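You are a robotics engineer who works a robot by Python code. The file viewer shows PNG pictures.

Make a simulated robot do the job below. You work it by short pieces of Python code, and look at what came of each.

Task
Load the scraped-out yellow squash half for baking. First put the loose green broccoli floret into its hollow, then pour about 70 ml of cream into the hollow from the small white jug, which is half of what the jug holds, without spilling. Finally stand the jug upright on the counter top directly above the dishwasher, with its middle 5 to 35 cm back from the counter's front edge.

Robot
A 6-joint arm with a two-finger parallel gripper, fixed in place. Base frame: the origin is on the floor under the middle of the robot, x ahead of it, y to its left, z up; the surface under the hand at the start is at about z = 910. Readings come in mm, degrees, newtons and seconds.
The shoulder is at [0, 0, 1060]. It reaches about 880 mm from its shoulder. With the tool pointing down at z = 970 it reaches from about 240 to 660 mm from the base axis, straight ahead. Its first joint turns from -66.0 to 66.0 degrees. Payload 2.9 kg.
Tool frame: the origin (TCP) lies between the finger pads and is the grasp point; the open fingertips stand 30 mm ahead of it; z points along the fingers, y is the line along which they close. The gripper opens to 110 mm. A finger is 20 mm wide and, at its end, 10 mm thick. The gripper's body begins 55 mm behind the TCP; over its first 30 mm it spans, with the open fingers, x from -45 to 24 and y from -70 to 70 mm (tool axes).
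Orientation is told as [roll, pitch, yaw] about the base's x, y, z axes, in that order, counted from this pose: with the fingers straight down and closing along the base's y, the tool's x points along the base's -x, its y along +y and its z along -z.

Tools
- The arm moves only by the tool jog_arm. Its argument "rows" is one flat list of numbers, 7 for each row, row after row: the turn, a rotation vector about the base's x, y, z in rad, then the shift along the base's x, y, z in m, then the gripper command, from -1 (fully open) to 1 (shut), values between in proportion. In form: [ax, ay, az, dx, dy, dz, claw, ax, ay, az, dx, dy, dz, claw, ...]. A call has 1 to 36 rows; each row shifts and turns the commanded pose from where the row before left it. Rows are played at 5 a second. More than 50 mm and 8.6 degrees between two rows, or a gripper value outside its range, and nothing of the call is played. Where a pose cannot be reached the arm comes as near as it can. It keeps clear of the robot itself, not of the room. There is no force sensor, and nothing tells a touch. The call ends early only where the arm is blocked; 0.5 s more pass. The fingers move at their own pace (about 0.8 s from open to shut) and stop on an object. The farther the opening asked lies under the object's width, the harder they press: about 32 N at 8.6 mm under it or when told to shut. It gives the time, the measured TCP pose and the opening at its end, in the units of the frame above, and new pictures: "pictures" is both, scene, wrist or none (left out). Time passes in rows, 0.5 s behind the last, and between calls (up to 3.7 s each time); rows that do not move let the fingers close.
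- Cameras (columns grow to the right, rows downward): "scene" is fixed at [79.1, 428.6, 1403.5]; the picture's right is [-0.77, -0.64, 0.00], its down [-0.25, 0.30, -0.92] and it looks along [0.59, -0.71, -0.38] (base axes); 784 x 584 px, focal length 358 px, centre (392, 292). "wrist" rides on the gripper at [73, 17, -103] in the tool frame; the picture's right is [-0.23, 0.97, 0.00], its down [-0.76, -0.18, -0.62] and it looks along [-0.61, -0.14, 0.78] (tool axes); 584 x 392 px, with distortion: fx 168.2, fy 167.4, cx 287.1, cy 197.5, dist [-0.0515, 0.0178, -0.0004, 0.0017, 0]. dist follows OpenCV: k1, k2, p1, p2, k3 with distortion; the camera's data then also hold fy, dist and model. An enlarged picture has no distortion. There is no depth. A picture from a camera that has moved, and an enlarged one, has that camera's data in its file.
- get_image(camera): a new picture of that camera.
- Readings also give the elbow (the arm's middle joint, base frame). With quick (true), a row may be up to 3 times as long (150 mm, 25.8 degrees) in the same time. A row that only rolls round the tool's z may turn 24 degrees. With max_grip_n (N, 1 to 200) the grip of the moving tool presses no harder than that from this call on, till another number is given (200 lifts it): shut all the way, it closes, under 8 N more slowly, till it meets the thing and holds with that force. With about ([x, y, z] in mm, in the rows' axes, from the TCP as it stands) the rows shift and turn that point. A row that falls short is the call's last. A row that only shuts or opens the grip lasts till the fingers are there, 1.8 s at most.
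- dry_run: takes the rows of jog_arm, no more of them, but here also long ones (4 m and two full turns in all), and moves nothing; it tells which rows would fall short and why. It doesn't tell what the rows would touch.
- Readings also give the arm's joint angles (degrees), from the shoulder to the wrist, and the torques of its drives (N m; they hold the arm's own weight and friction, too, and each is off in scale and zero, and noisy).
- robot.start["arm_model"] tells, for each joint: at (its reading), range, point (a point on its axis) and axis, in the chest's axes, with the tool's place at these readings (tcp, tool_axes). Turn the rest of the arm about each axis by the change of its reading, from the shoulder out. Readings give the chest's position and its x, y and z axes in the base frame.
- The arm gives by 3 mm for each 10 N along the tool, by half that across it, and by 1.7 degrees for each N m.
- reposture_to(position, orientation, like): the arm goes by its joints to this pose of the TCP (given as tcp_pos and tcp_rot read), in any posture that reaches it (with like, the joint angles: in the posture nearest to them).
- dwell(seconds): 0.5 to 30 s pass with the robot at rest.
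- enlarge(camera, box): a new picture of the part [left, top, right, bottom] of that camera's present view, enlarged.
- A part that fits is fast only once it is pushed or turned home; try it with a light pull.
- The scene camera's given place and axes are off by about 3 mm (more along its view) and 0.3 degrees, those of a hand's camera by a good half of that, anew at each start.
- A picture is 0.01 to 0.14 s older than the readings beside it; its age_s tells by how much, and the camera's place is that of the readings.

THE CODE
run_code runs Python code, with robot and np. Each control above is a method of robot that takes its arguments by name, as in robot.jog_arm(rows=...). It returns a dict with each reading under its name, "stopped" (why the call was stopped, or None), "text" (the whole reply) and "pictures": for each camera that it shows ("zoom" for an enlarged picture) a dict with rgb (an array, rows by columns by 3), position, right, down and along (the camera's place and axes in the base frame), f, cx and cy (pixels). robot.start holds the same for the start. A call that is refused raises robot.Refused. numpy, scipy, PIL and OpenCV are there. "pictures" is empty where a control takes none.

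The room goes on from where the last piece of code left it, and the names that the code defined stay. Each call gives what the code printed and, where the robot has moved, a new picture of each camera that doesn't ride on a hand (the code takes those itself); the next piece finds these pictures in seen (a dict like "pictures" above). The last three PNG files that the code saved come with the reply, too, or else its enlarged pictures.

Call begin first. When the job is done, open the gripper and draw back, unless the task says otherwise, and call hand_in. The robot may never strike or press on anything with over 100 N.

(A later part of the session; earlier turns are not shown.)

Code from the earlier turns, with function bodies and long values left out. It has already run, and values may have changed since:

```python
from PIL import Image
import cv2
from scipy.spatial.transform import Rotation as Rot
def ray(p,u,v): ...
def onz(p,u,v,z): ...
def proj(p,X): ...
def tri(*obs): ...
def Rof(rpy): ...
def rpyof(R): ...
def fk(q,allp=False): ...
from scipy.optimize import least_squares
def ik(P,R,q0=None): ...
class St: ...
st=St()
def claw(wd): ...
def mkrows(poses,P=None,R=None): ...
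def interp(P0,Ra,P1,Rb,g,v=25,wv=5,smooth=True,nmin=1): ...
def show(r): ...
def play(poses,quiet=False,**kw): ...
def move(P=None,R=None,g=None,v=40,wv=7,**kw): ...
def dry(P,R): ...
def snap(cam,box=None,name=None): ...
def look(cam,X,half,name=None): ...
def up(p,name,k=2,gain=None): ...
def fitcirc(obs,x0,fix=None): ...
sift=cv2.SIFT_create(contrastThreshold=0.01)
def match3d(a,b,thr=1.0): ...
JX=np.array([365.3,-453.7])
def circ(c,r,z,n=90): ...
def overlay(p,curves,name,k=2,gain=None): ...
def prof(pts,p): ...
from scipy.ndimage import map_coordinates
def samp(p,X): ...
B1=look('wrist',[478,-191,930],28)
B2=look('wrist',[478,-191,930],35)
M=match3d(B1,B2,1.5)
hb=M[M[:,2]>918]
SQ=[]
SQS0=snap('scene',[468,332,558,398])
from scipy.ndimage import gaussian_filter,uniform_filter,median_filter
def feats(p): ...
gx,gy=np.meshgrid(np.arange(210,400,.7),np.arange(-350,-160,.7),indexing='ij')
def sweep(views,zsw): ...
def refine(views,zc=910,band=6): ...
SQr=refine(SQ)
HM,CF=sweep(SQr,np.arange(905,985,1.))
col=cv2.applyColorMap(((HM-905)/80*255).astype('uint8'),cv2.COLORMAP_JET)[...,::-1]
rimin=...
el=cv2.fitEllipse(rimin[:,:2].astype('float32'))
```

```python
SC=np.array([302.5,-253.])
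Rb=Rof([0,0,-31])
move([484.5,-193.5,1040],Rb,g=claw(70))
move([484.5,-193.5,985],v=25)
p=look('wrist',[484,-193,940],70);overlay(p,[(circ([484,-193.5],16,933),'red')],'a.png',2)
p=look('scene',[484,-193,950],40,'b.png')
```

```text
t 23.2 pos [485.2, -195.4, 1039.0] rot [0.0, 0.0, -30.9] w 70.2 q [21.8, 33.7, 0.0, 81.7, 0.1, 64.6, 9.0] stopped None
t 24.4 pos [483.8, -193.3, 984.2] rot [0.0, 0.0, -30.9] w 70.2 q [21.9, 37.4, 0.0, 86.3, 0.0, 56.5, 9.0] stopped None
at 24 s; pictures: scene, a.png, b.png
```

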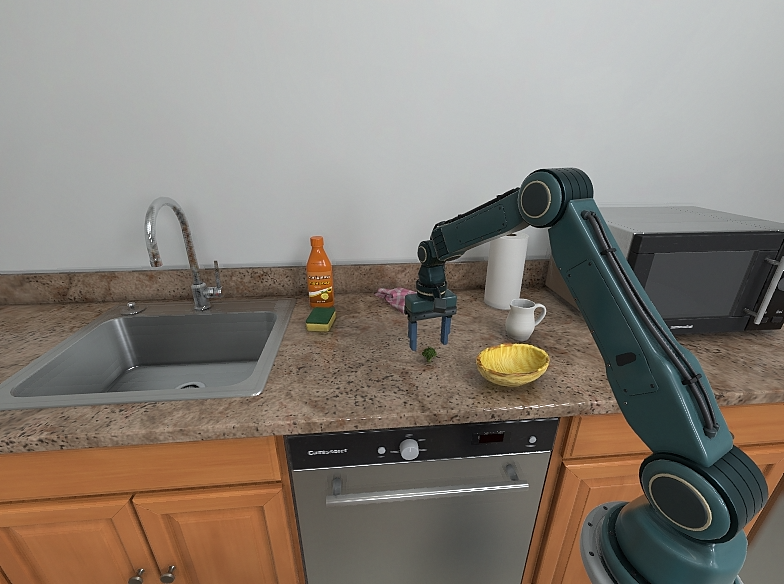

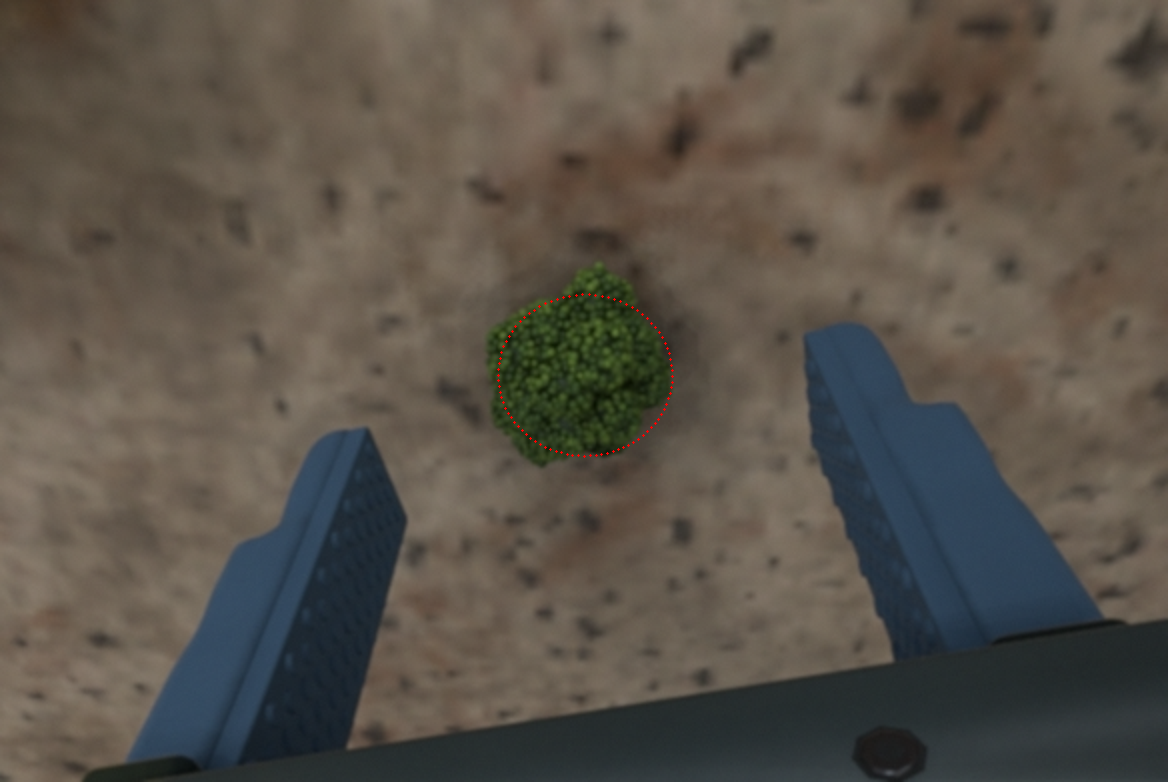

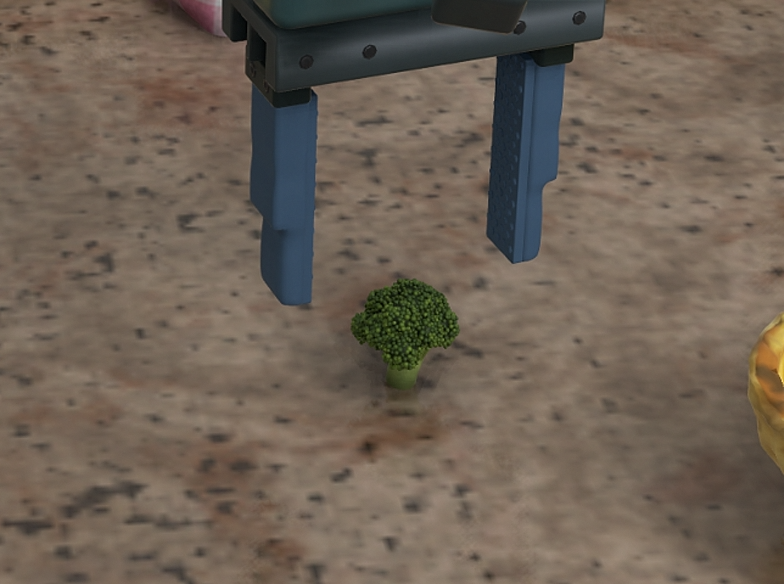

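```python
move([483.5,-194,951],g=claw(60),v=15)
r=play([(st.P,st.R,1.)]*1,max_grip_n=8)
r=play([(st.P,st.R,1.)]*3)
look('scene',[484,-193,950],30,'a.png')
move([483.5,-194,1030],v=20)
look('scene',[484,-193,1010],40,'b.png')
p=look('wrist',[484,-193,1010],70);up(p,'c.png',1.5)
```

```text
t 25.6 pos [482.2, -194.6, 951.0] rot [0.0, 0.0, -30.9] w 59.9 q [21.9, 39.9, 0.0, 88.5, 0.0, 51.7, 9.0] stopped None
t 28.0 pos [482.3, -194.7, 950.5] rot [0.0, 0.0, -30.9] w 33.6 q [21.9, 40.0, 0.0, 88.4, 0.0, 51.7, 9.0] stopped None
t 28.7 pos [482.4, -194.7, 950.5] rot [0.0, 0.0, -30.9] w 33.6 q [21.9, 40.0, 0.0, 88.4, 0.0, 51.7, 9.0] stopped None
t 30.6 pos [483.1, -194.6, 1028.5] rot [0.0, 0.0, -30.9] w 33.6 q [21.9, 34.0, 0.0, 83.3, 0.0, 62.7, 9.0] stopped None
at 31 s; pictures: scene, a.png, b.png, c.png
```

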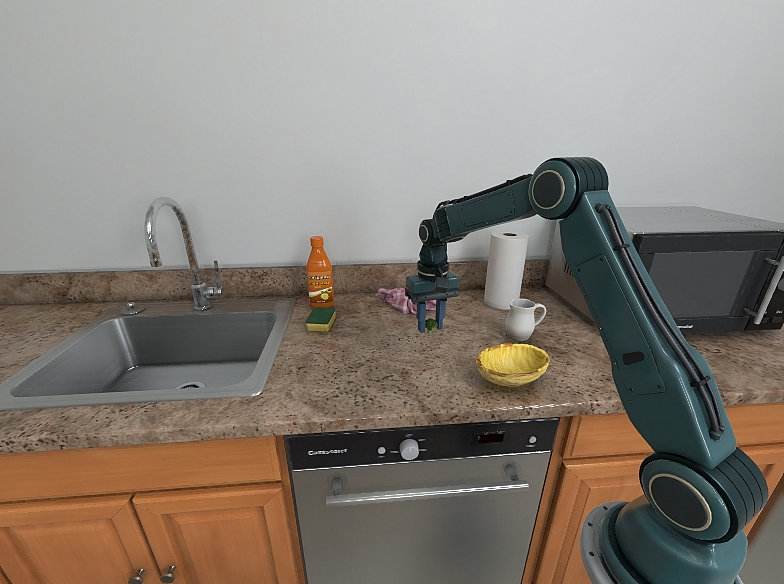

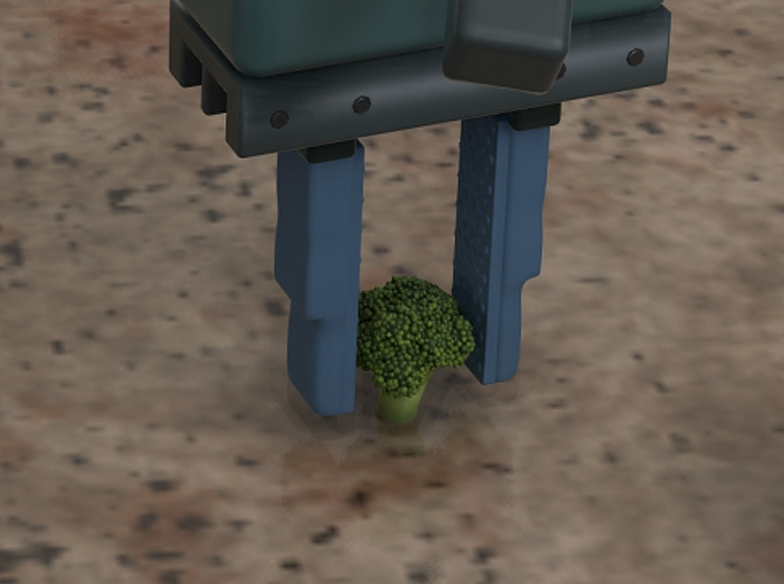

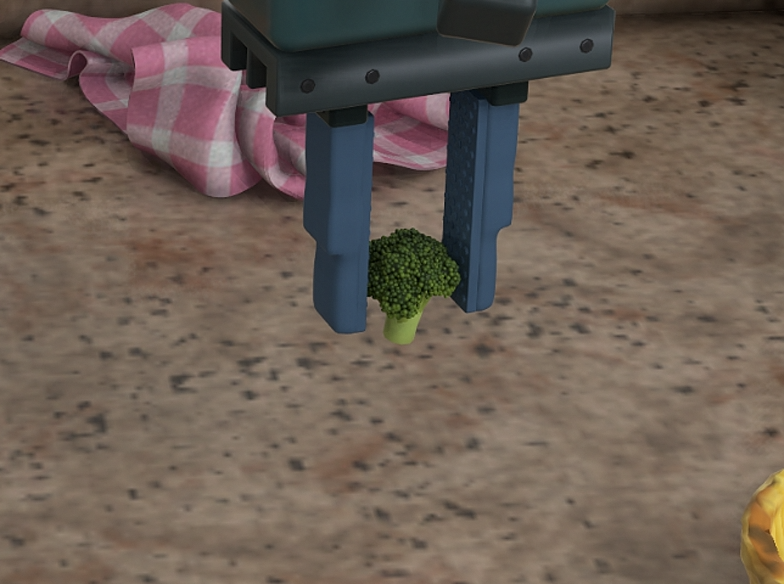

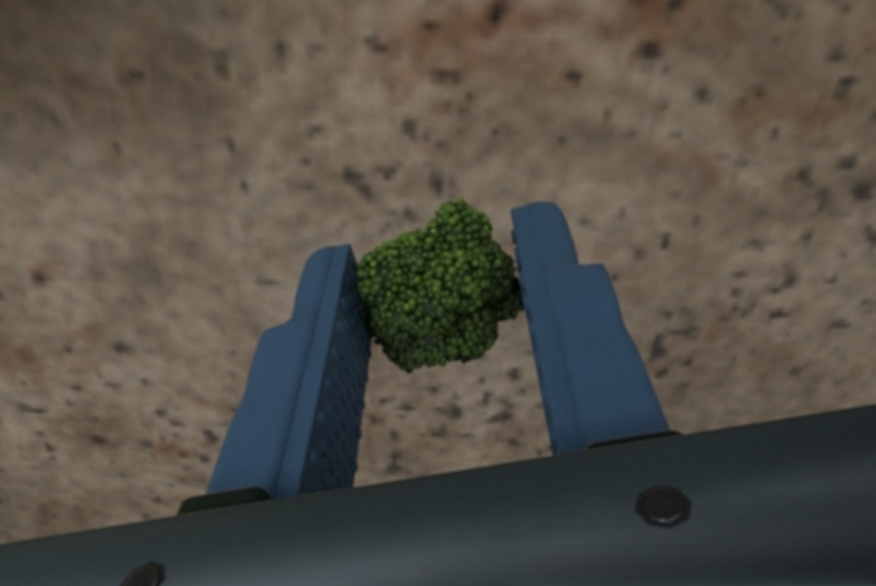

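```python
BP=SC+12*np.array([np.cos(np.radians(59)),np.sin(np.radians(59))])+[.8,.8]
move([*BP,1035],v=35)
move([*BP,975],v=20)
move([*BP,960.5],v=8)
look('scene',[*SC,960],45,'a.png')
p=look('wrist',[*BP,930],120);up(p,'b.png',1.5)
```

```text
t 32.8 pos [308.0, -242.9, 1034.6] rot [0.1, -0.1, -30.9] w 33.6 q [38.3, 15.8, 0.0, 112.2, -0.1, 52.0, -7.4] stopped None
t 34.3 pos [308.2, -243.3, 974.0] rot [0.0, 0.0, -30.9] w 33.6 q [38.3, 21.9, 0.0, 116.6, 0.0, 41.7, -7.4] stopped None
t 35.3 pos [308.2, -243.7, 960.4] rot [0.0, 0.0, -30.9] w 33.6 q [38.2, 23.4, 0.0, 117.3, 0.0, 39.4, -7.4] stopped None
at 35 s; pictures: scene, a.png, b.png
```

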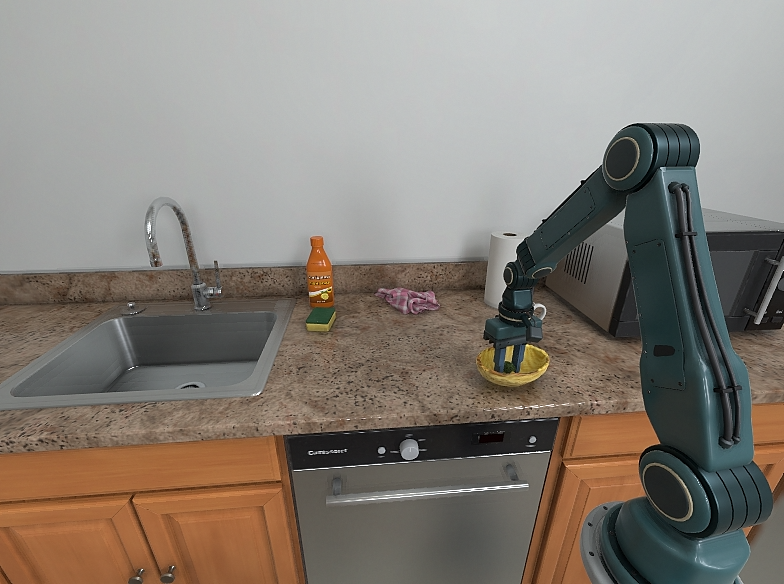

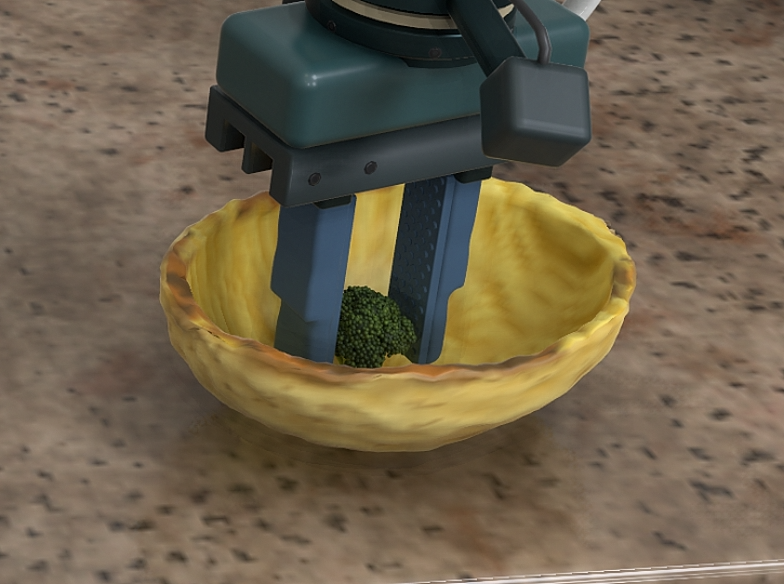

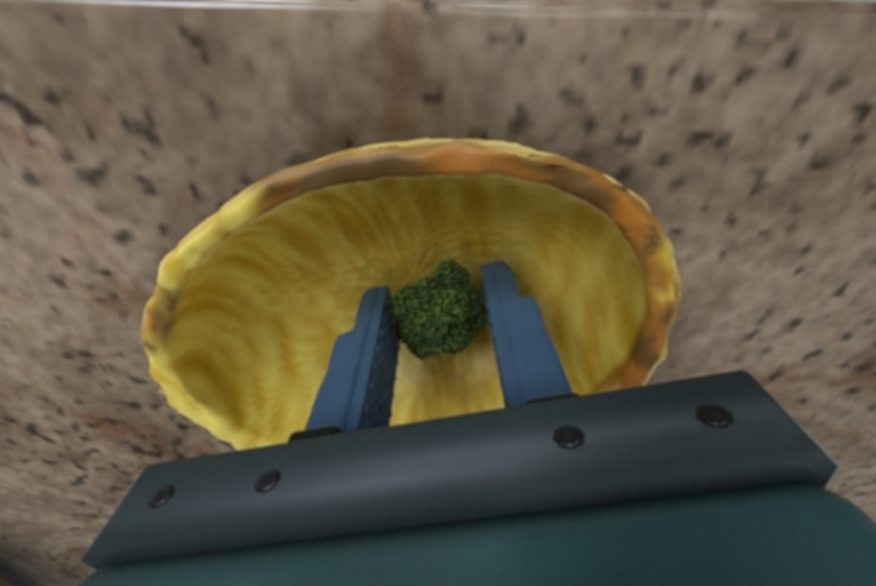

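```python
move([BP[0]+1.5,BP[1]+2,958.8],v=4)
play([(st.P,st.R,claw(44))]*4)
move([st.P[0],st.P[1],1075],v=22)
move([350,-290,1075],Rof([0,0,-40]),g=-1)
SQb=look('wrist',[297,-247,945],80);up(SQb,'b.png',1.5)
snap('scene',[468,332,558,398],'a.png');
```

```text
t 36.1 pos [311.5, -239.5, 958.8] rot [0.0, 0.0, -30.9] w 33.6 q [37.7, 23.6, 0.0, 117.4, 0.0, 39.1, -6.8] stopped None
t 37.4 pos [311.5, -239.4, 958.9] rot [0.0, 0.0, -30.9] w 43.5 q [37.7, 23.6, 0.0, 117.4, 0.0, 39.1, -6.8] stopped None
t 39.6 pos [311.1, -241.0, 1074.8] rot [0.0, 0.0, -30.9] w 43.5 q [37.8, 12.9, 0.0, 108.0, 0.1, 59.2, -6.9] stopped None
t 40.7 pos [349.9, -291.6, 1075.2] rot [-0.1, -0.2, -40.0] w 109.7 q [39.8, 21.6, 0.0, 95.0, 0.1, 63.1, 0.0] stopped None
at 41 s; pictures: scene, b.png, a.png
```

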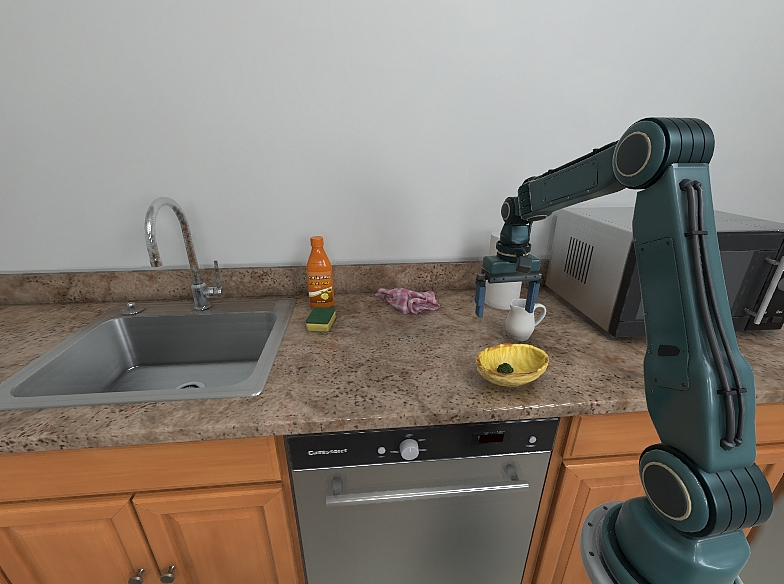

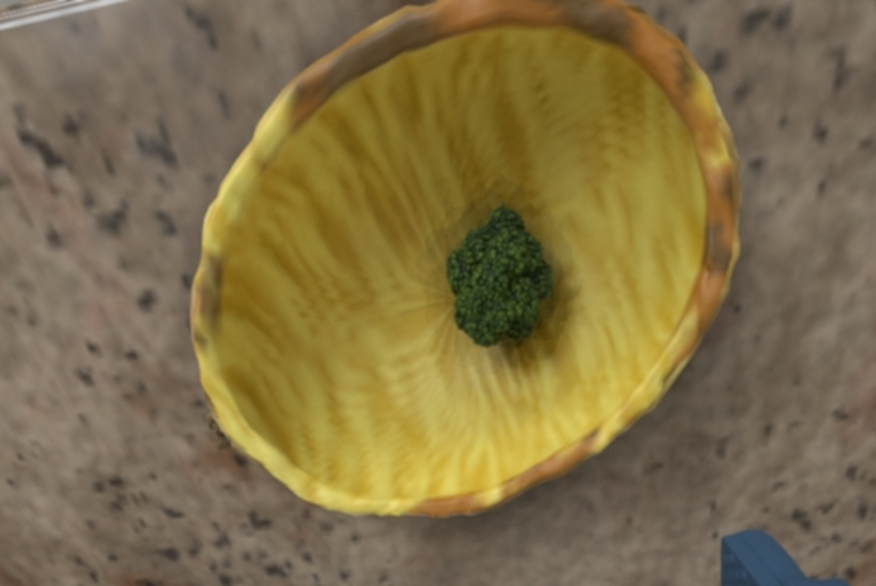

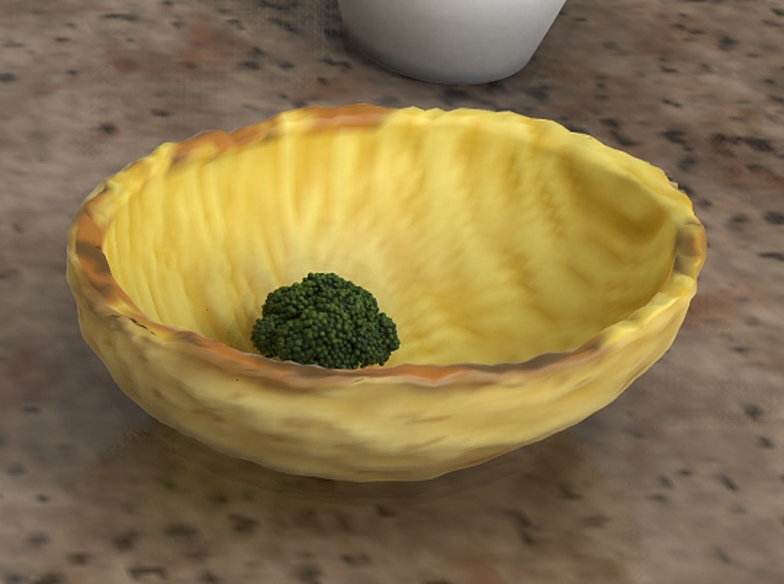

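```python
PZ=np.array([0,9,18,27,33,37,42,48,60,72,78,82,90,99]);PR=np.array([28,31,33.9,36.5,37.4,37.6,37.1,35.9,33.1,30.8,29.8,29.6,30.2,31.1])
def cavity(wall,bot):
    g=np.mgrid[-40:40:1.,-40:40:1.,0:99:1.]+.5;x,y,zz=[a.ravel() for a in g]
    m=(np.hypot(x,y)<np.interp(zz,PZ,PR)-wall)&(zz>bot);return x[m],zz[m]
for wall,bot in [(4.3,8),(4.3,5),(3.5,5)]:
    cx,cz=cavity(wall,bot);print('wall',wall,bot,'V at 55.5',(cz<55.5).sum()/1000,'total',len(cz)/1000,'half level',np.sort(cz)[(cz<55.5).sum()//2])
    for nm,lips in [('true',[(37,98.5),(29.6-wall,80)]),('lip',[(37,98.5)]),('rim',[(31.1-wall,99)])]:
        o=[]
        for th in range(40,92,4):
            c,s=np.cos(np.radians(th)),np.sin(np.radians(th));h=max(z_*c-r_*s for r_,z_ in lips)
            o.append(f'{th}:{((cz*c-cx*s)<h).sum()/1000:.0f}')
        print('  ',nm,' '.join(o))
def Rjug(psi,th=0): return Rot.from_euler('ZY',[psi,th],degrees=True).as_matrix()
def grasp(e,zg,d=0,cam=1):
    e=np.radians(e);zt=np.array([np.cos(e),0,-np.sin(e)]);xt=cam*np.array([np.sin(e),0,np.cos(e)]);Rg=np.c_[xt,np.cross(zt,xt),zt]
    return np.array([0,0,zg])-d*zt,Rg
LIP=np.array([39.,0,98.5])
def toolpose(base,Rj,G): return base+Rj@G[0],Rj@G[1]
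def bestik(P,R,q0=None):
    best=None
    for qs in ([q0] if q0 is not None else [])+[[40,30,0,80,0,60,a] for a in(-120,0,120)]+[[40,30,0,80,b,100,a] for a in(-120,120) for b in(-50,50)]:
        q,e=ik(P,R,qs)
        if best is None or e<best[1]-.5:best=(q,e)
        if e<.5:break
    return best
for e in (40,50,60,70,90):
    P,R=toolpose(np.r_[JX,910],Rjug(57),grasp(e,80,6));print('direct e',e,bestik(P,R))
for psi in (-40,-10,20,57):
  for e in (40,55):
    print('psi',psi,'e',e);q=None
    for th,lz in [(0,1085),(30,1050),(55,1015),(70,1000),(85,990)]:
        Rj=Rjug(psi,th);lip=np.r_[SC-12*Rjug(psi)[:2,0],lz]
        P,R=toolpose(lip-Rj@LIP,Rj,grasp(e,80,6));q,er=bestik(P,R,q);print('   ',th,q,round(er,1))
```

```text
wall 4.3 8 V at 55.5 143.064 total 242.44 half level 32.5
   true 40:171 44:157 48:141 52:123 56:103 60:86 64:72 68:60 72:48 76:38 80:27 84:19 88:11
   lip 40:171 44:157 48:141 52:123 56:103 60:82 64:63 68:45 72:30 76:17 80:7 84:1 88:0
   rim 40:193 44:184 48:172 52:159 56:142 60:124 64:104 68:85 72:66 76:50 80:34 84:20 88:9
wall 4.3 5 V at 55.5 149.356 total 248.732 half level 32.5
   true 40:177 44:163 48:147 52:129 56:109 60:91 64:77 68:64 72:51 76:40 80:29 84:19 88:11
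   lip 40:177 44:163 48:147 52:129 56:109 60:87 64:67 68:48 72:32 76:18 80:7 84:1 88:0
   rim 40:199 44:190 48:179 52:165 56:149 60:130 64:110 68:90 72:70 76:52 80:35 84:21 88:9
wall 3.5 5 V at 55.5 157.352 total 262.672 half level 31.5
   true 40:186 44:172 48:155 52:136 56:115 60:93 64:79 68:65 72:52 76:40 80:29 84:20 88:11
   lip 40:186 44:172 48:155 52:136 56:115 60:93 64:71 68:52 72:35 76:20 80:9 84:2 88:0
   rim 40:208 44:198 48:186 52:171 56:154 60:134 64:113 68:91 72:71 76:52 80:36 84:21 88:9
direct e 40 (array([ 64. ,  62.4,   0. ,  46.9, -84. ,  56.7, 139.6]), np.float64(73.23804046675238))
direct e 50 (array([ 54. ,  67.2,   0. ,  30.2,  78.9, 115. , -12.2]), np.float64(45.86224795851236))
direct e 60 (array([ 53.8,  67.7,   0. ,  28.2,  79.8, 115. , -12. ]), np.float64(12.044960509360196))
direct e 70 (array([ 51.8,  66.6,   0. ,  28.5,  84. , 109. , -13.7]), np.float64(2.042839329169167))
direct e 90 (array([51.1, 46. ,  0. , 67.3,  0. , 66.7, 71.9]), np.float64(2.898238185384106e-13))
psi -40 e 40
    0 [  32.4   -8.8    0.   147.     8.5   -4.6 -172. ] 20.9
    30 [  35.5   -2.7    0.   133.4    3.4   29.2 -172. ] 23.0
    55 [  40.7   11.6    0.   116.6   -4.9   57.3 -172. ] 21.1
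    70 [  41.7   21.2    0.   106.1   -8.1   73.2 -172. ] 13.6
    85 [  41.3   30.9    0.    95.9   -8.9   88.4 -172. ] 3.8
psi -40 e 55
    0 [  33.    -8.1    0.   141.6    7.    11.3 -172. ] 18.9
    30 [  39.4    4.1    0.   122.7   -2.4   48.5 -172. ] 23.2
    55 [  41.7   19.8    0.   107.1   -8.1   73.6 -172. ] 13.4
    70 [  41.3   29.4    0.    97.8   -8.9   88.  -172. ] 4.2
    85 [  40.6   38.9    0.    88.6   -8.3  102.4 -172. ] 5.2
psi -10 e 40
    0 [ 64.   -2.1   0.  143.1 -31.7   3.3 140.6] 31.3
    30 [ 55.8   1.2   0.  129.1 -17.2  34.2 145.9] 0.0
    55 [ 41.6  12.    0.  116.3   4.7  56.  144.6] 0.0
    70 [ 34.8  21.    0.  107.1  23.1  68.6 134.9] 0.0
    85 [28.  34.5  0.  93.9 65.6 78.8 99.9] 0.0
psi -10 e 55
    0 [ 64.   -1.4   0.  135.3 -28.9  21.  142.8] 4.0
    30 [ 47.    5.7   0.  120.9  -4.6  49.4 146.6] 0.0
    55 [ 35.1  19.8   0.  107.9  23.8  69.  133.9] 0.0
    70 [ 28.5  32.9   0.   96.   63.5  78.3 101.7] 0.0
    85 [  39.4   43.5    0.    85.1  -72.1  113.3 -129.3] 0.0
psi 20 e 40
    0 [ 64.   10.    0.  124.2 -41.   28.8 123.8] 71.1
    30 [ 62.8   9.9   0.  118.9 -28.6  44.9 118.7] 0.0
    55 [ 42.8  13.7   0.  113.9   7.7  54.5 111. ] 0.0
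    70 [ 32.   20.3   0.  108.8  32.1  59.5 101.4] 0.0
    85 [ 23.6  30.2   0.  101.4  59.6  62.7  85.5] 0.0
psi 20 e 55
    0 [ 64.    9.3   0.  120.5 -36.4  38.6 122.6] 33.5
    30 [ 51.2  10.    0.  115.3  -7.8  52.8 115.1] 0.0
    55 [ 32.7  19.4   0.  109.1  32.8  59.9  99.9] 0.0
    70 [ 24.5  29.1   0.  102.5  59.3  62.1  85.1] 0.0
    85 [19.2 39.9  0.  94.9 84.  60.7 68.6] 4.4
psi 57 e 40
    0 [ 64.   36.6   0.   86.7 -84.   60.1 131. ] 61.0
    30 [ 61.8  21.5   0.  102.3 -37.8  60.7  93.8] 0.0
    55 [ 43.2  16.4   0.  110.    8.1  52.5  73.4] 0.0
    70 [ 31.5  17.9   0.  112.5  29.6  46.2  69.4] 0.0
    85 [ 21.   22.5   0.  113.6  47.8  40.8  68.7] 0.0
psi 57 e 55
    0 [ 64.   26.7   0.   96.6 -59.1  61.8 110.4] 27.8
    30 [ 51.4  16.5   0.  106.2  -9.1  58.6  79.3] 0.0
    55 [ 32.4  17.5   0.  111.9  30.   46.8  67.8] 0.0
    70 [ 22.3  22.1   0.  113.5  47.8  40.4  67.4] 0.0
    85 [ 14.1  29.3   0.  113.8  63.3  35.8  68.7] 0.0
at 41 s; pictures: none, as the robot has not moved
```

```python
PSI=57.
JB=np.r_[JX,910.]
for spot in [(480,-150),(495,-165),(470,-130)]:
  for e in (45,48,52):
    P,R=toolpose(np.r_[spot,910],Rjug(PSI),grasp(e,84,3));q,er=bestik(P,R,[40,30,0,100,-50,60,120]);q2,er2=ik(P-70*R[:,2],R,q);q3,er3=ik(P+[0,0,100],R,q)
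    print(spot,e,q,round(er,1),q2,round(er2,1),q3,round(er3,1))
Gt=grasp(90,100)
P,R=toolpose(JB,Rjug(PSI),Gt)
move(P+[0,0,85],R,g=claw(95))
p=look('wrist',[*JX,990],70);overlay(p,[(circ(JX,31.1,1007.6),'red')],'a.png',2)
```

```text
(480, -150) 45 [ 40.1  40.7   0.   94.5 -57.9  34.1 121.8] 0.0 [ 46.4  37.8   0.   89.5 -66.5  41.4 128.1] 0.0 [ 40.7  34.    0.   85.6 -69.2  41.4 139.3] 0.0
(480, -150) 48 [ 39.   39.6   0.   94.6 -54.9  35.6 121.6] 0.0 [ 45.   36.4   0.   89.6 -63.7  43.1 128.1] 0.0 [ 39.7  33.2   0.   85.3 -66.8  43.7 139.2] 0.0
(480, -150) 52 [ 37.4  38.2   0.   94.6 -50.8  37.6 121.3] 0.0 [ 43.1  34.8   0.   89.5 -59.7  45.4 127.9] 0.0 [ 38.2  32.1   0.   84.8 -63.4  46.7 138.9] 0.0
(495, -165) 45 [ 40.4  43.5   0.   88.5 -59.9  35.9 124.9] 0.0 [ 46.4  41.2   0.   82.9 -69.2  42.6 132.1] 0.0 [ 41.   37.6   0.   78.8 -72.   42.6 143.2] 0.0
(495, -165) 48 [ 39.4  42.4   0.   88.7 -56.9  37.5 124.5] 0.0 [ 45.2  39.8   0.   83.1 -66.4  44.5 131.9] 0.0 [ 40.1  36.8   0.   78.5 -69.8  45.  143.1] 0.0
(495, -165) 52 [ 37.8  41.1   0.   88.8 -52.8  39.6 123.9] 0.0 [ 43.3  38.2   0.   83.1 -62.5  46.9 131.5] 0.0 [ 38.7  35.8   0.   78.2 -66.6  48.1 142.7] 0.0
(470, -130) 45 [ 38.9  38.1   0.   99.7 -55.9  31.9 119.7] 0.0 [ 45.4  34.7   0.   95.4 -63.8  39.7 125.1] 0.0 [ 39.5  30.8   0.   91.3 -66.3  39.9 136.5] 0.0
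(470, -130) 48 [ 37.7  37.    0.   99.7 -53.   33.3 119.8] 0.0 [ 44.   33.3   0.   95.3 -61.   41.3 125.3] 0.0 [ 38.4  29.9   0.   90.9 -63.9  42.1 136.5] 0.0
(470, -130) 52 [ 36.   35.6   0.   99.5 -48.9  35.3 119.7] 0.0 [ 41.9  31.7   0.   95.1 -57.   43.5 125.4] 0.0 [ 36.9  28.9   0.   90.4 -60.4  45.  136.3] 0.0
t 44.8 pos [365.0, -454.7, 1094.6] rot [-0.1, 0.2, -122.7] w 94.9 q [51.4, 42.5, 0.0, 55.6, -1.1, 82.1, 72.4] stopped None
at 45 s; pictures: scene, a.png
```

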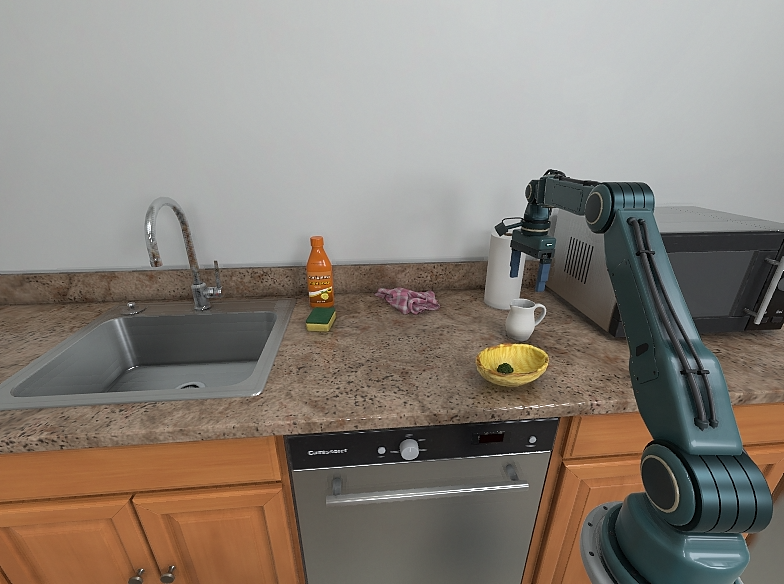

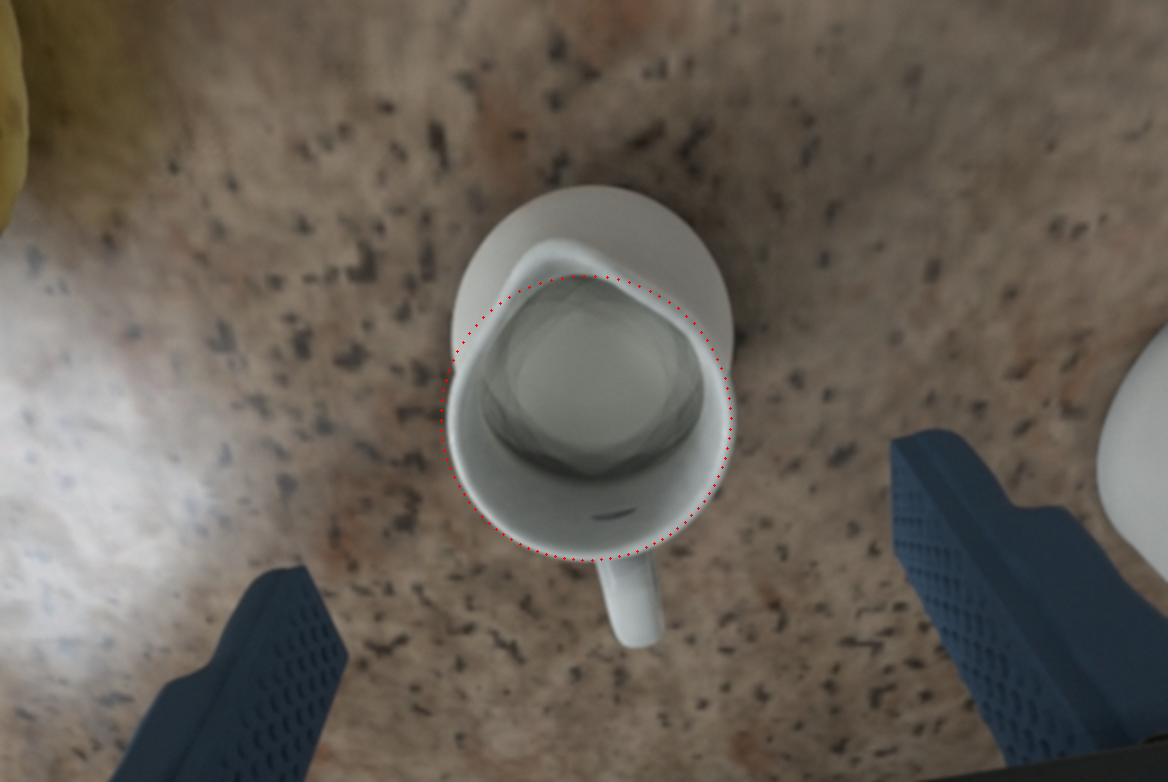

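```python
print(onz(p,555/2,240/2,1008)[:2]-JX,onz(p,640/2,647/2,990)[:2]-JX)
P,R=toolpose(JB,Rjug(PSI),Gt)
move(P+[1,0.5,0],R,v=18)
look('scene',[*JX,990],40,'a.png')
play([(st.P,st.R,claw(70))]*3,max_grip_n=200)
play([(st.P,st.R,claw(w_)) for w_ in (66,63,60,57,54,50,40,0,0,0)])
look('scene',[*JX,990],40,'b.png')
H0=snap('wrist',[150,40,450,240]);up(H0,'c.png',1.5)
```

```text
[22.9 30.3] [-38.7 -57.9]
t 46.9 pos [365.7, -453.8, 1010.5] rot [-0.2, 0.1, -122.6] w 94.9 q [51.3, 45.4, 0.0, 65.9, -0.4, 68.9, 71.7] stopped None
t 48.1 pos [365.6, -453.8, 1010.5] rot [-0.2, 0.3, -123.1] w 70.1 q [51.3, 45.4, 0.0, 65.9, -0.4, 68.9, 72.2] stopped None
t 50.9 pos [365.3, -453.4, 1010.8] rot [0.3, 0.2, -122.7] w 61.9 q [51.2, 45.1, 0.0, 66.5, -0.3, 68.3, 71.8] stopped None
at 51 s; pictures: scene, a.png, b.png, c.png
```

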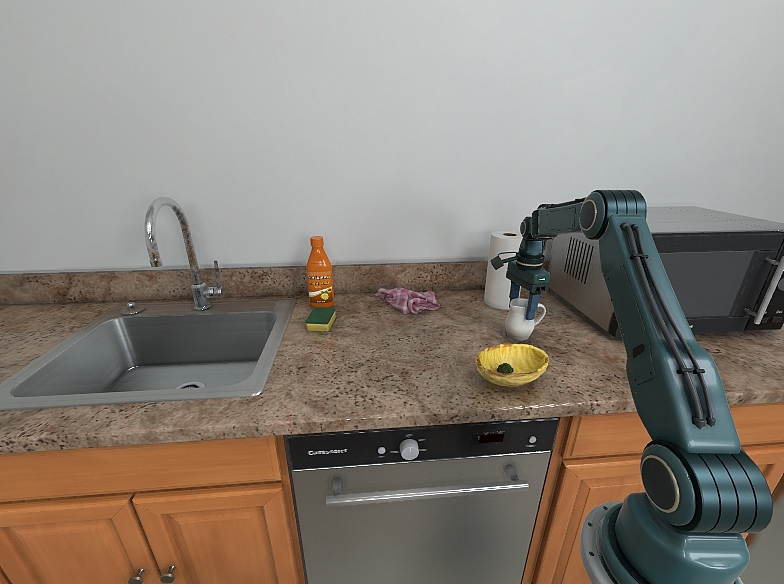

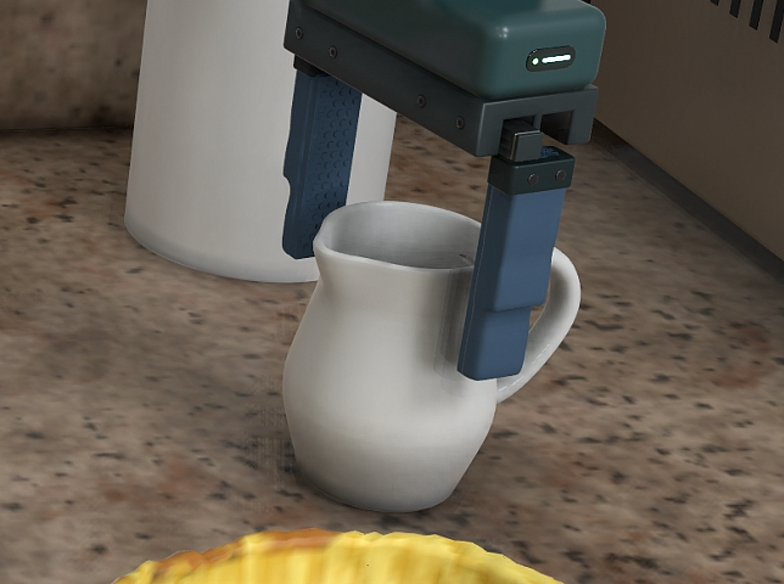

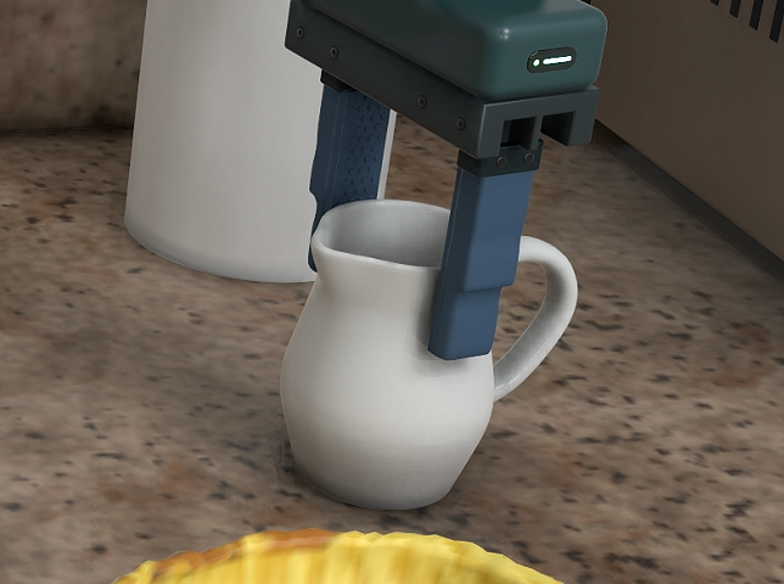

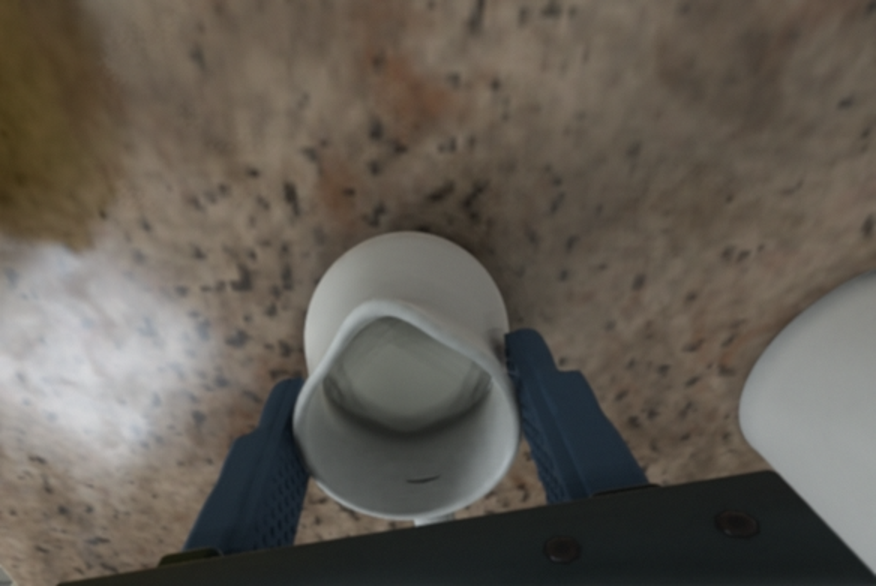

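```python
Pg=st.P.copy()
r=move(Pg+[0,0,25],v=8);print(r['joint torques'])
H1=snap('wrist',[150,40,450,240]);up(H1,'a.png',1.5)
assert r['gripper_width']>58
move(Pg+[0,0,75],v=14)
SP=np.array([485,-155.])
move([*SP,Pg[2]+75],v=20)
move([*SP,Pg[2]+12],v=14)
H2=snap('wrist',[150,40,450,240]);up(H2,'b.png',1.5)
look('scene',[*SP,980],55,'c.png');
```

```text
t 52.3 pos [365.7, -453.8, 1034.4] rot [0.2, 0.2, -122.7] w 61.9 q [51.2, 43.8, 0.0, 64.1, -0.4, 71.9, 71.9] stopped None
[-0.38, -18.65, -0.21, -6.62, 0.02, 0.08, -0.01]
t 53.8 pos [366.9, -453.5, 1084.9] rot [0.2, 0.2, -122.7] w 61.9 q [51.2, 42.5, 0.0, 57.3, -0.8, 80.1, 72.2] stopped None
t 59.4 pos [484.0, -156.6, 1084.5] rot [0.3, 0.2, -122.7] w 61.9 q [17.9, 29.1, 0.0, 81.0, -0.1, 69.6, 104.9] stopped None
t 61.4 pos [483.3, -155.6, 1022.2] rot [0.2, 0.2, -122.7] w 61.9 q [17.9, 32.5, 0.0, 87.5, -0.1, 59.8, 104.9] stopped None
at 61 s; pictures: scene, a.png, b.png, c.png
```

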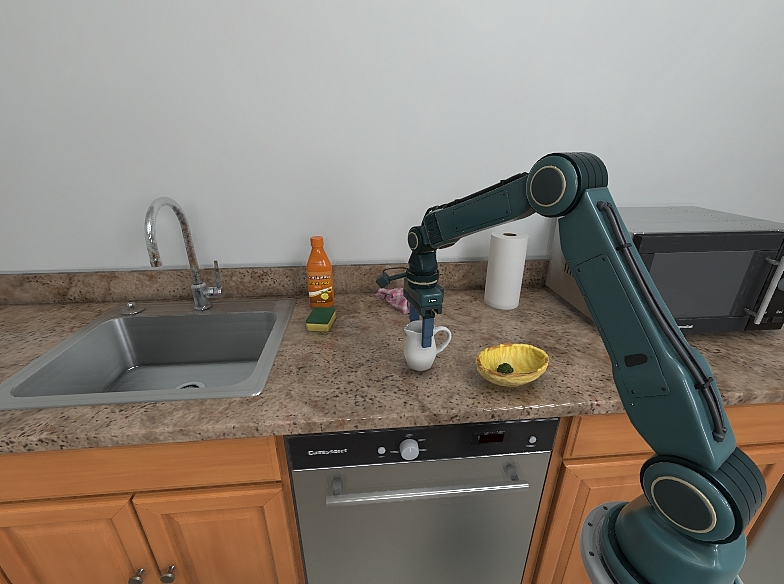

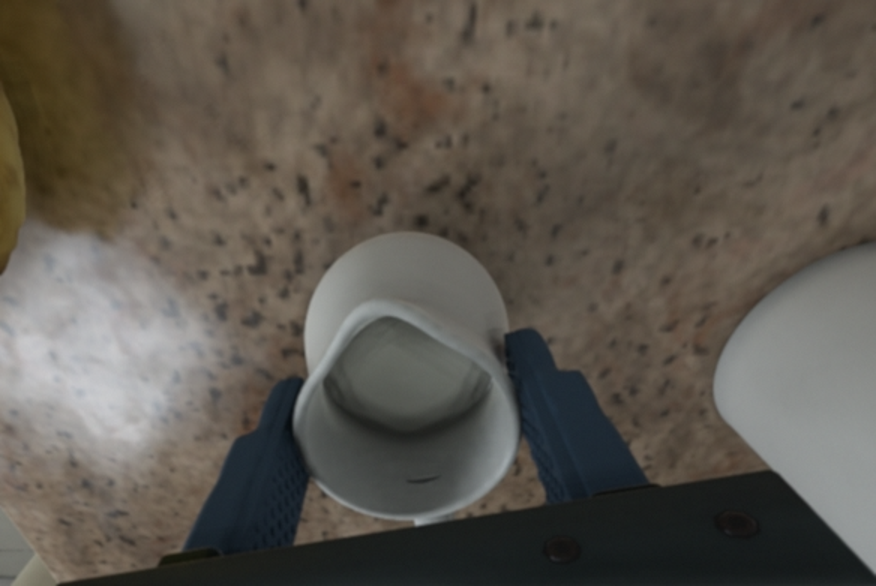

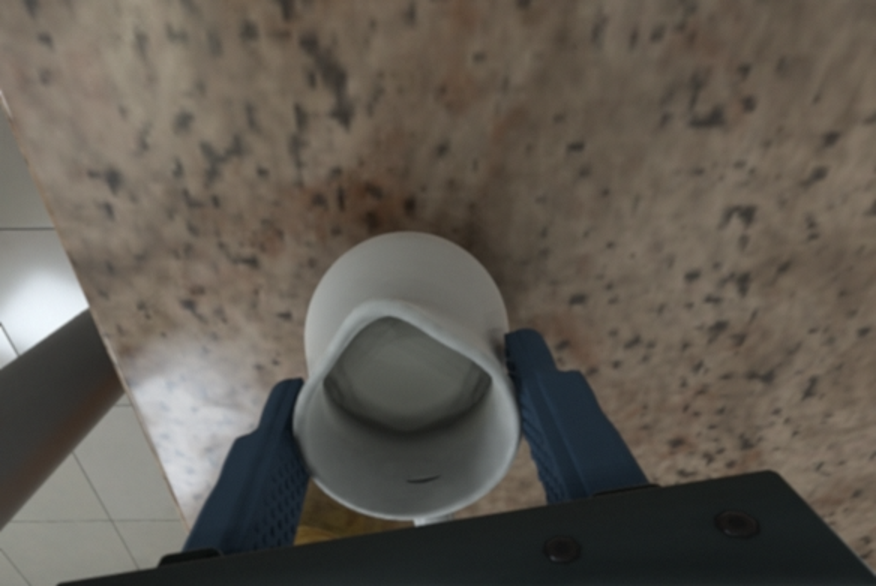

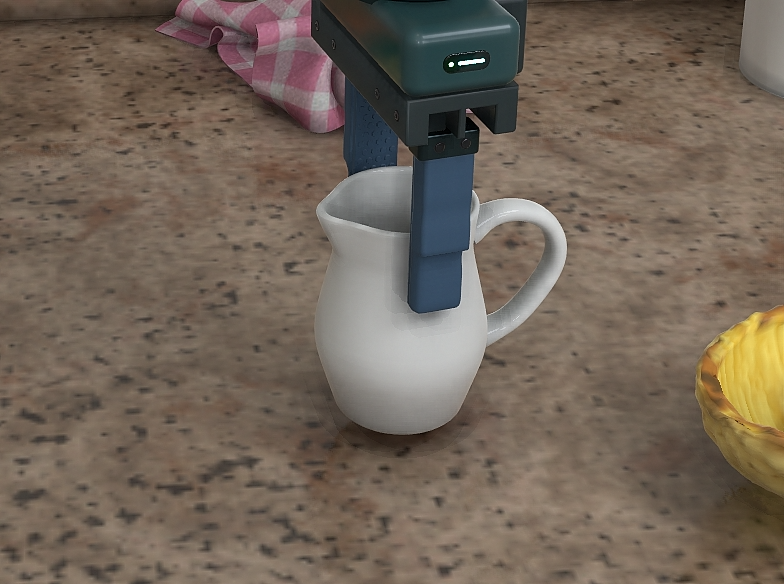

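```python
r=move([*SP,Pg[2]-0.5],v=4);print(r['joint torques'])
play([(st.P,st.R,claw(w_)) for w_ in (45,55,60,64,70,80,95,95)])
move([*SP,Pg[2]+60],v=18)
T1=look('wrist',[*SP,990],70)
def autorim(p,c0,z0=1007.6,r0=31.1,psi=PSI):
    # outer rim edge on the parts seen against the counter; fit centre at fixed z
    out=[]
    for a in np.radians(np.r_[np.arange(55,160,5),np.arange(205,310,5)]+psi):
        rr=np.arange(r0-5,r0+6,.1);X=np.c_[c0[0]+rr*np.cos(a),c0[1]+rr*np.sin(a),np.full(len(rr),z0)]
        g=np.gradient(gaussian_filter(samp(p,X),3));i=g.argmin()
        if g[i]<-2.0: out.append(X[i,:2])
    out=np.array(out)
    s=least_squares(lambda x:np.linalg.norm(out-x[:2],axis=1)-x[2],[*c0,r0],loss='soft_l1',f_scale=.2)
    return s.x,len(out)
c,n=autorim(T1,SP-[1,.5]);print(c,n)
overlay(T1,[(circ(c[:2],c[2],1007.6),'red')],'a.png',2)
look('scene',[*SP,980],45,'b.png');
```

```text
t 62.7 pos [483.8, -155.3, 1009.6] rot [0.2, 0.1, -122.7] w 61.9 q [17.8, 33.4, 0.0, 88.4, 0.1, 58.1, 104.8] stopped None
[-0.01, -14.62, -0.42, -4.97, -0.24, -0.19, 0.0]
t 65.5 pos [484.4, -156.0, 1009.0] rot [0.3, 0.2, -122.7] w 95.1 q [17.9, 33.4, 0.0, 88.5, 0.0, 57.9, 104.8] stopped None
t 67.1 pos [484.2, -155.3, 1070.9] rot [0.3, 0.2, -122.7] w 95.1 q [17.8, 29.8, 0.0, 82.8, -0.1, 67.3, 104.9] stopped None
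[ 483.2 -157.7   31.2] 42
at 67 s; pictures: scene, a.png, b.png
```

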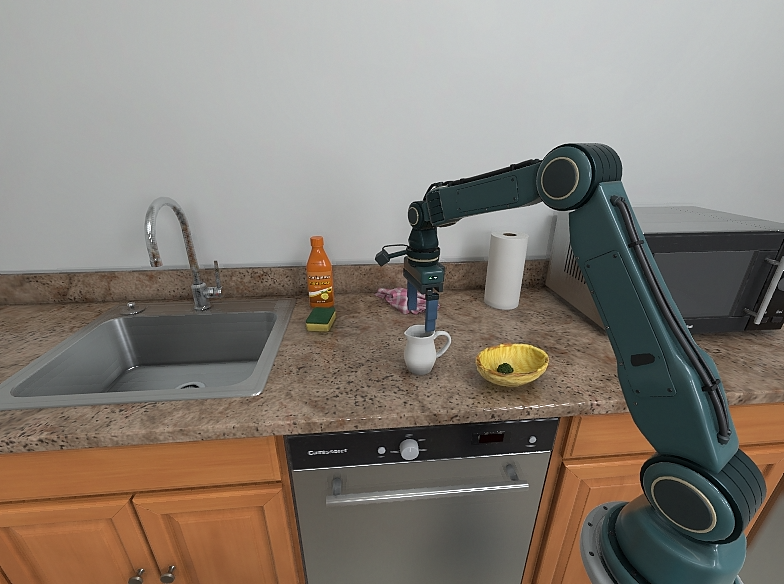

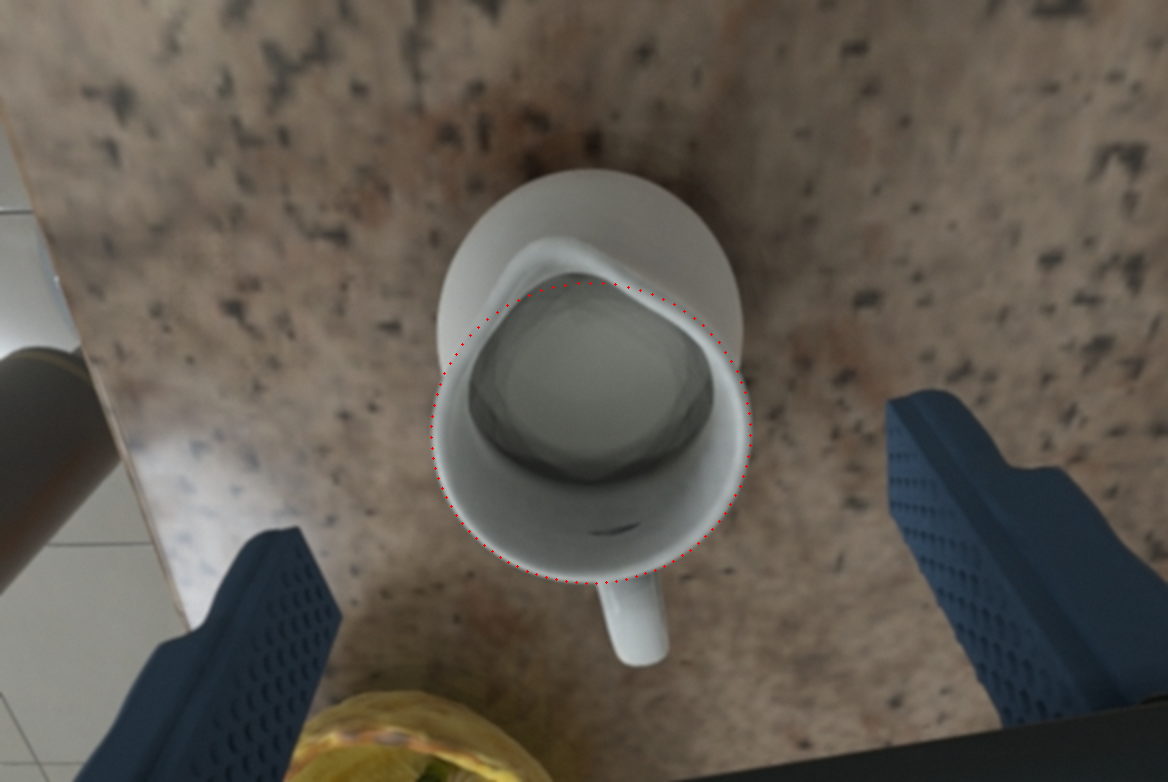

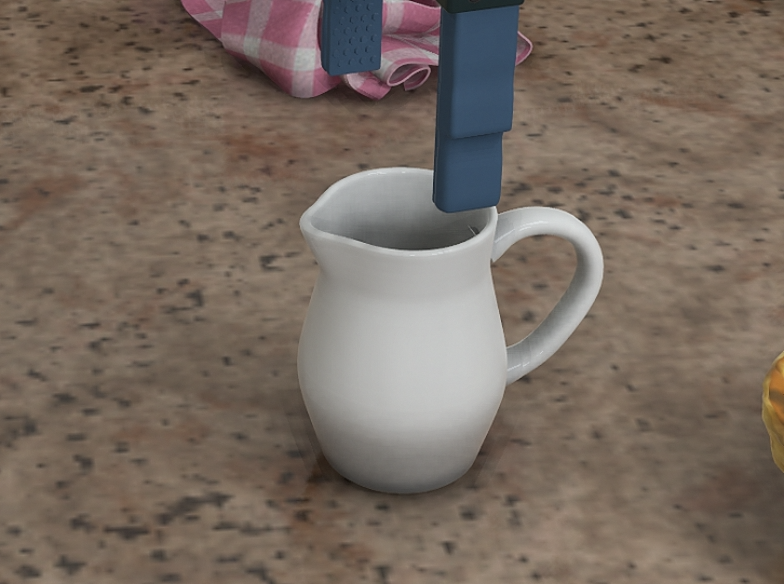

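```python
J2=np.array([483.8,-156.3]);JB2=np.r_[J2,910.]
ps=look('scene',[*SP,980],45)
s_=Rjug(PSI)[:,0];l_=Rjug(PSI)[:,1]
def onplane(p,u,v,X0,n):
    o,d=ray(p,u,v);return o+d*((X0-o)@n)/(d@n)
ref=onplane(ps,398,207,JB2,l_)-JB2;print('rim centre',ref@s_,ref[2])
for uv in [(515,209),(545,206),(580,220),(602,260),(590,310),(520,378),(302,222)]:
    X=onplane(ps,*uv,JB2,l_)-JB2;print(uv,round(X@s_-ref@s_,1),round(X[2]-ref[2]+98,1))
G=grasp(47,85,4)
P,R=toolpose(JB2,Rjug(PSI),G);Ppre=P-55*R[:,2]+[0,0,15]
print(robot.dry_run(rows=mkrows(interp(st.P,st.R,Ppre,R,st.g)))['text'])
move(Ppre,R,v=25,wv=6)
T2=look('wrist',[*J2,990],70);c,n=autorim(T2,J2);print(c,n)
overlay(T2,[(circ(J2,31.1,1007.6),'red')],'a.png',2)
look('scene',[*SP,1000],70,'b.png');
```

```text
rim centre 0.5476324258626019 104.27655024980731
(515, 209) -44.5 89.9
(545, 206) -56.1 89.2
(580, 220) -70.2 81.2
(602, 260) -80.1 63.2
(590, 310) -76.7 42.9
(520, 378) -50.2 18.9
(302, 222) 35.2 97.9
every row is in reach
t 70.0 pos [461.7, -189.5, 1053.6] rot [0.0, 43.1, -123.1] w 95.1 q [44.8, 37.3, 0.0, 87.4, -65.7, 43.0, 130.5] stopped None
[ 485.8 -157.3   31.3] 35
at 70 s; pictures: scene, a.png, b.png
```

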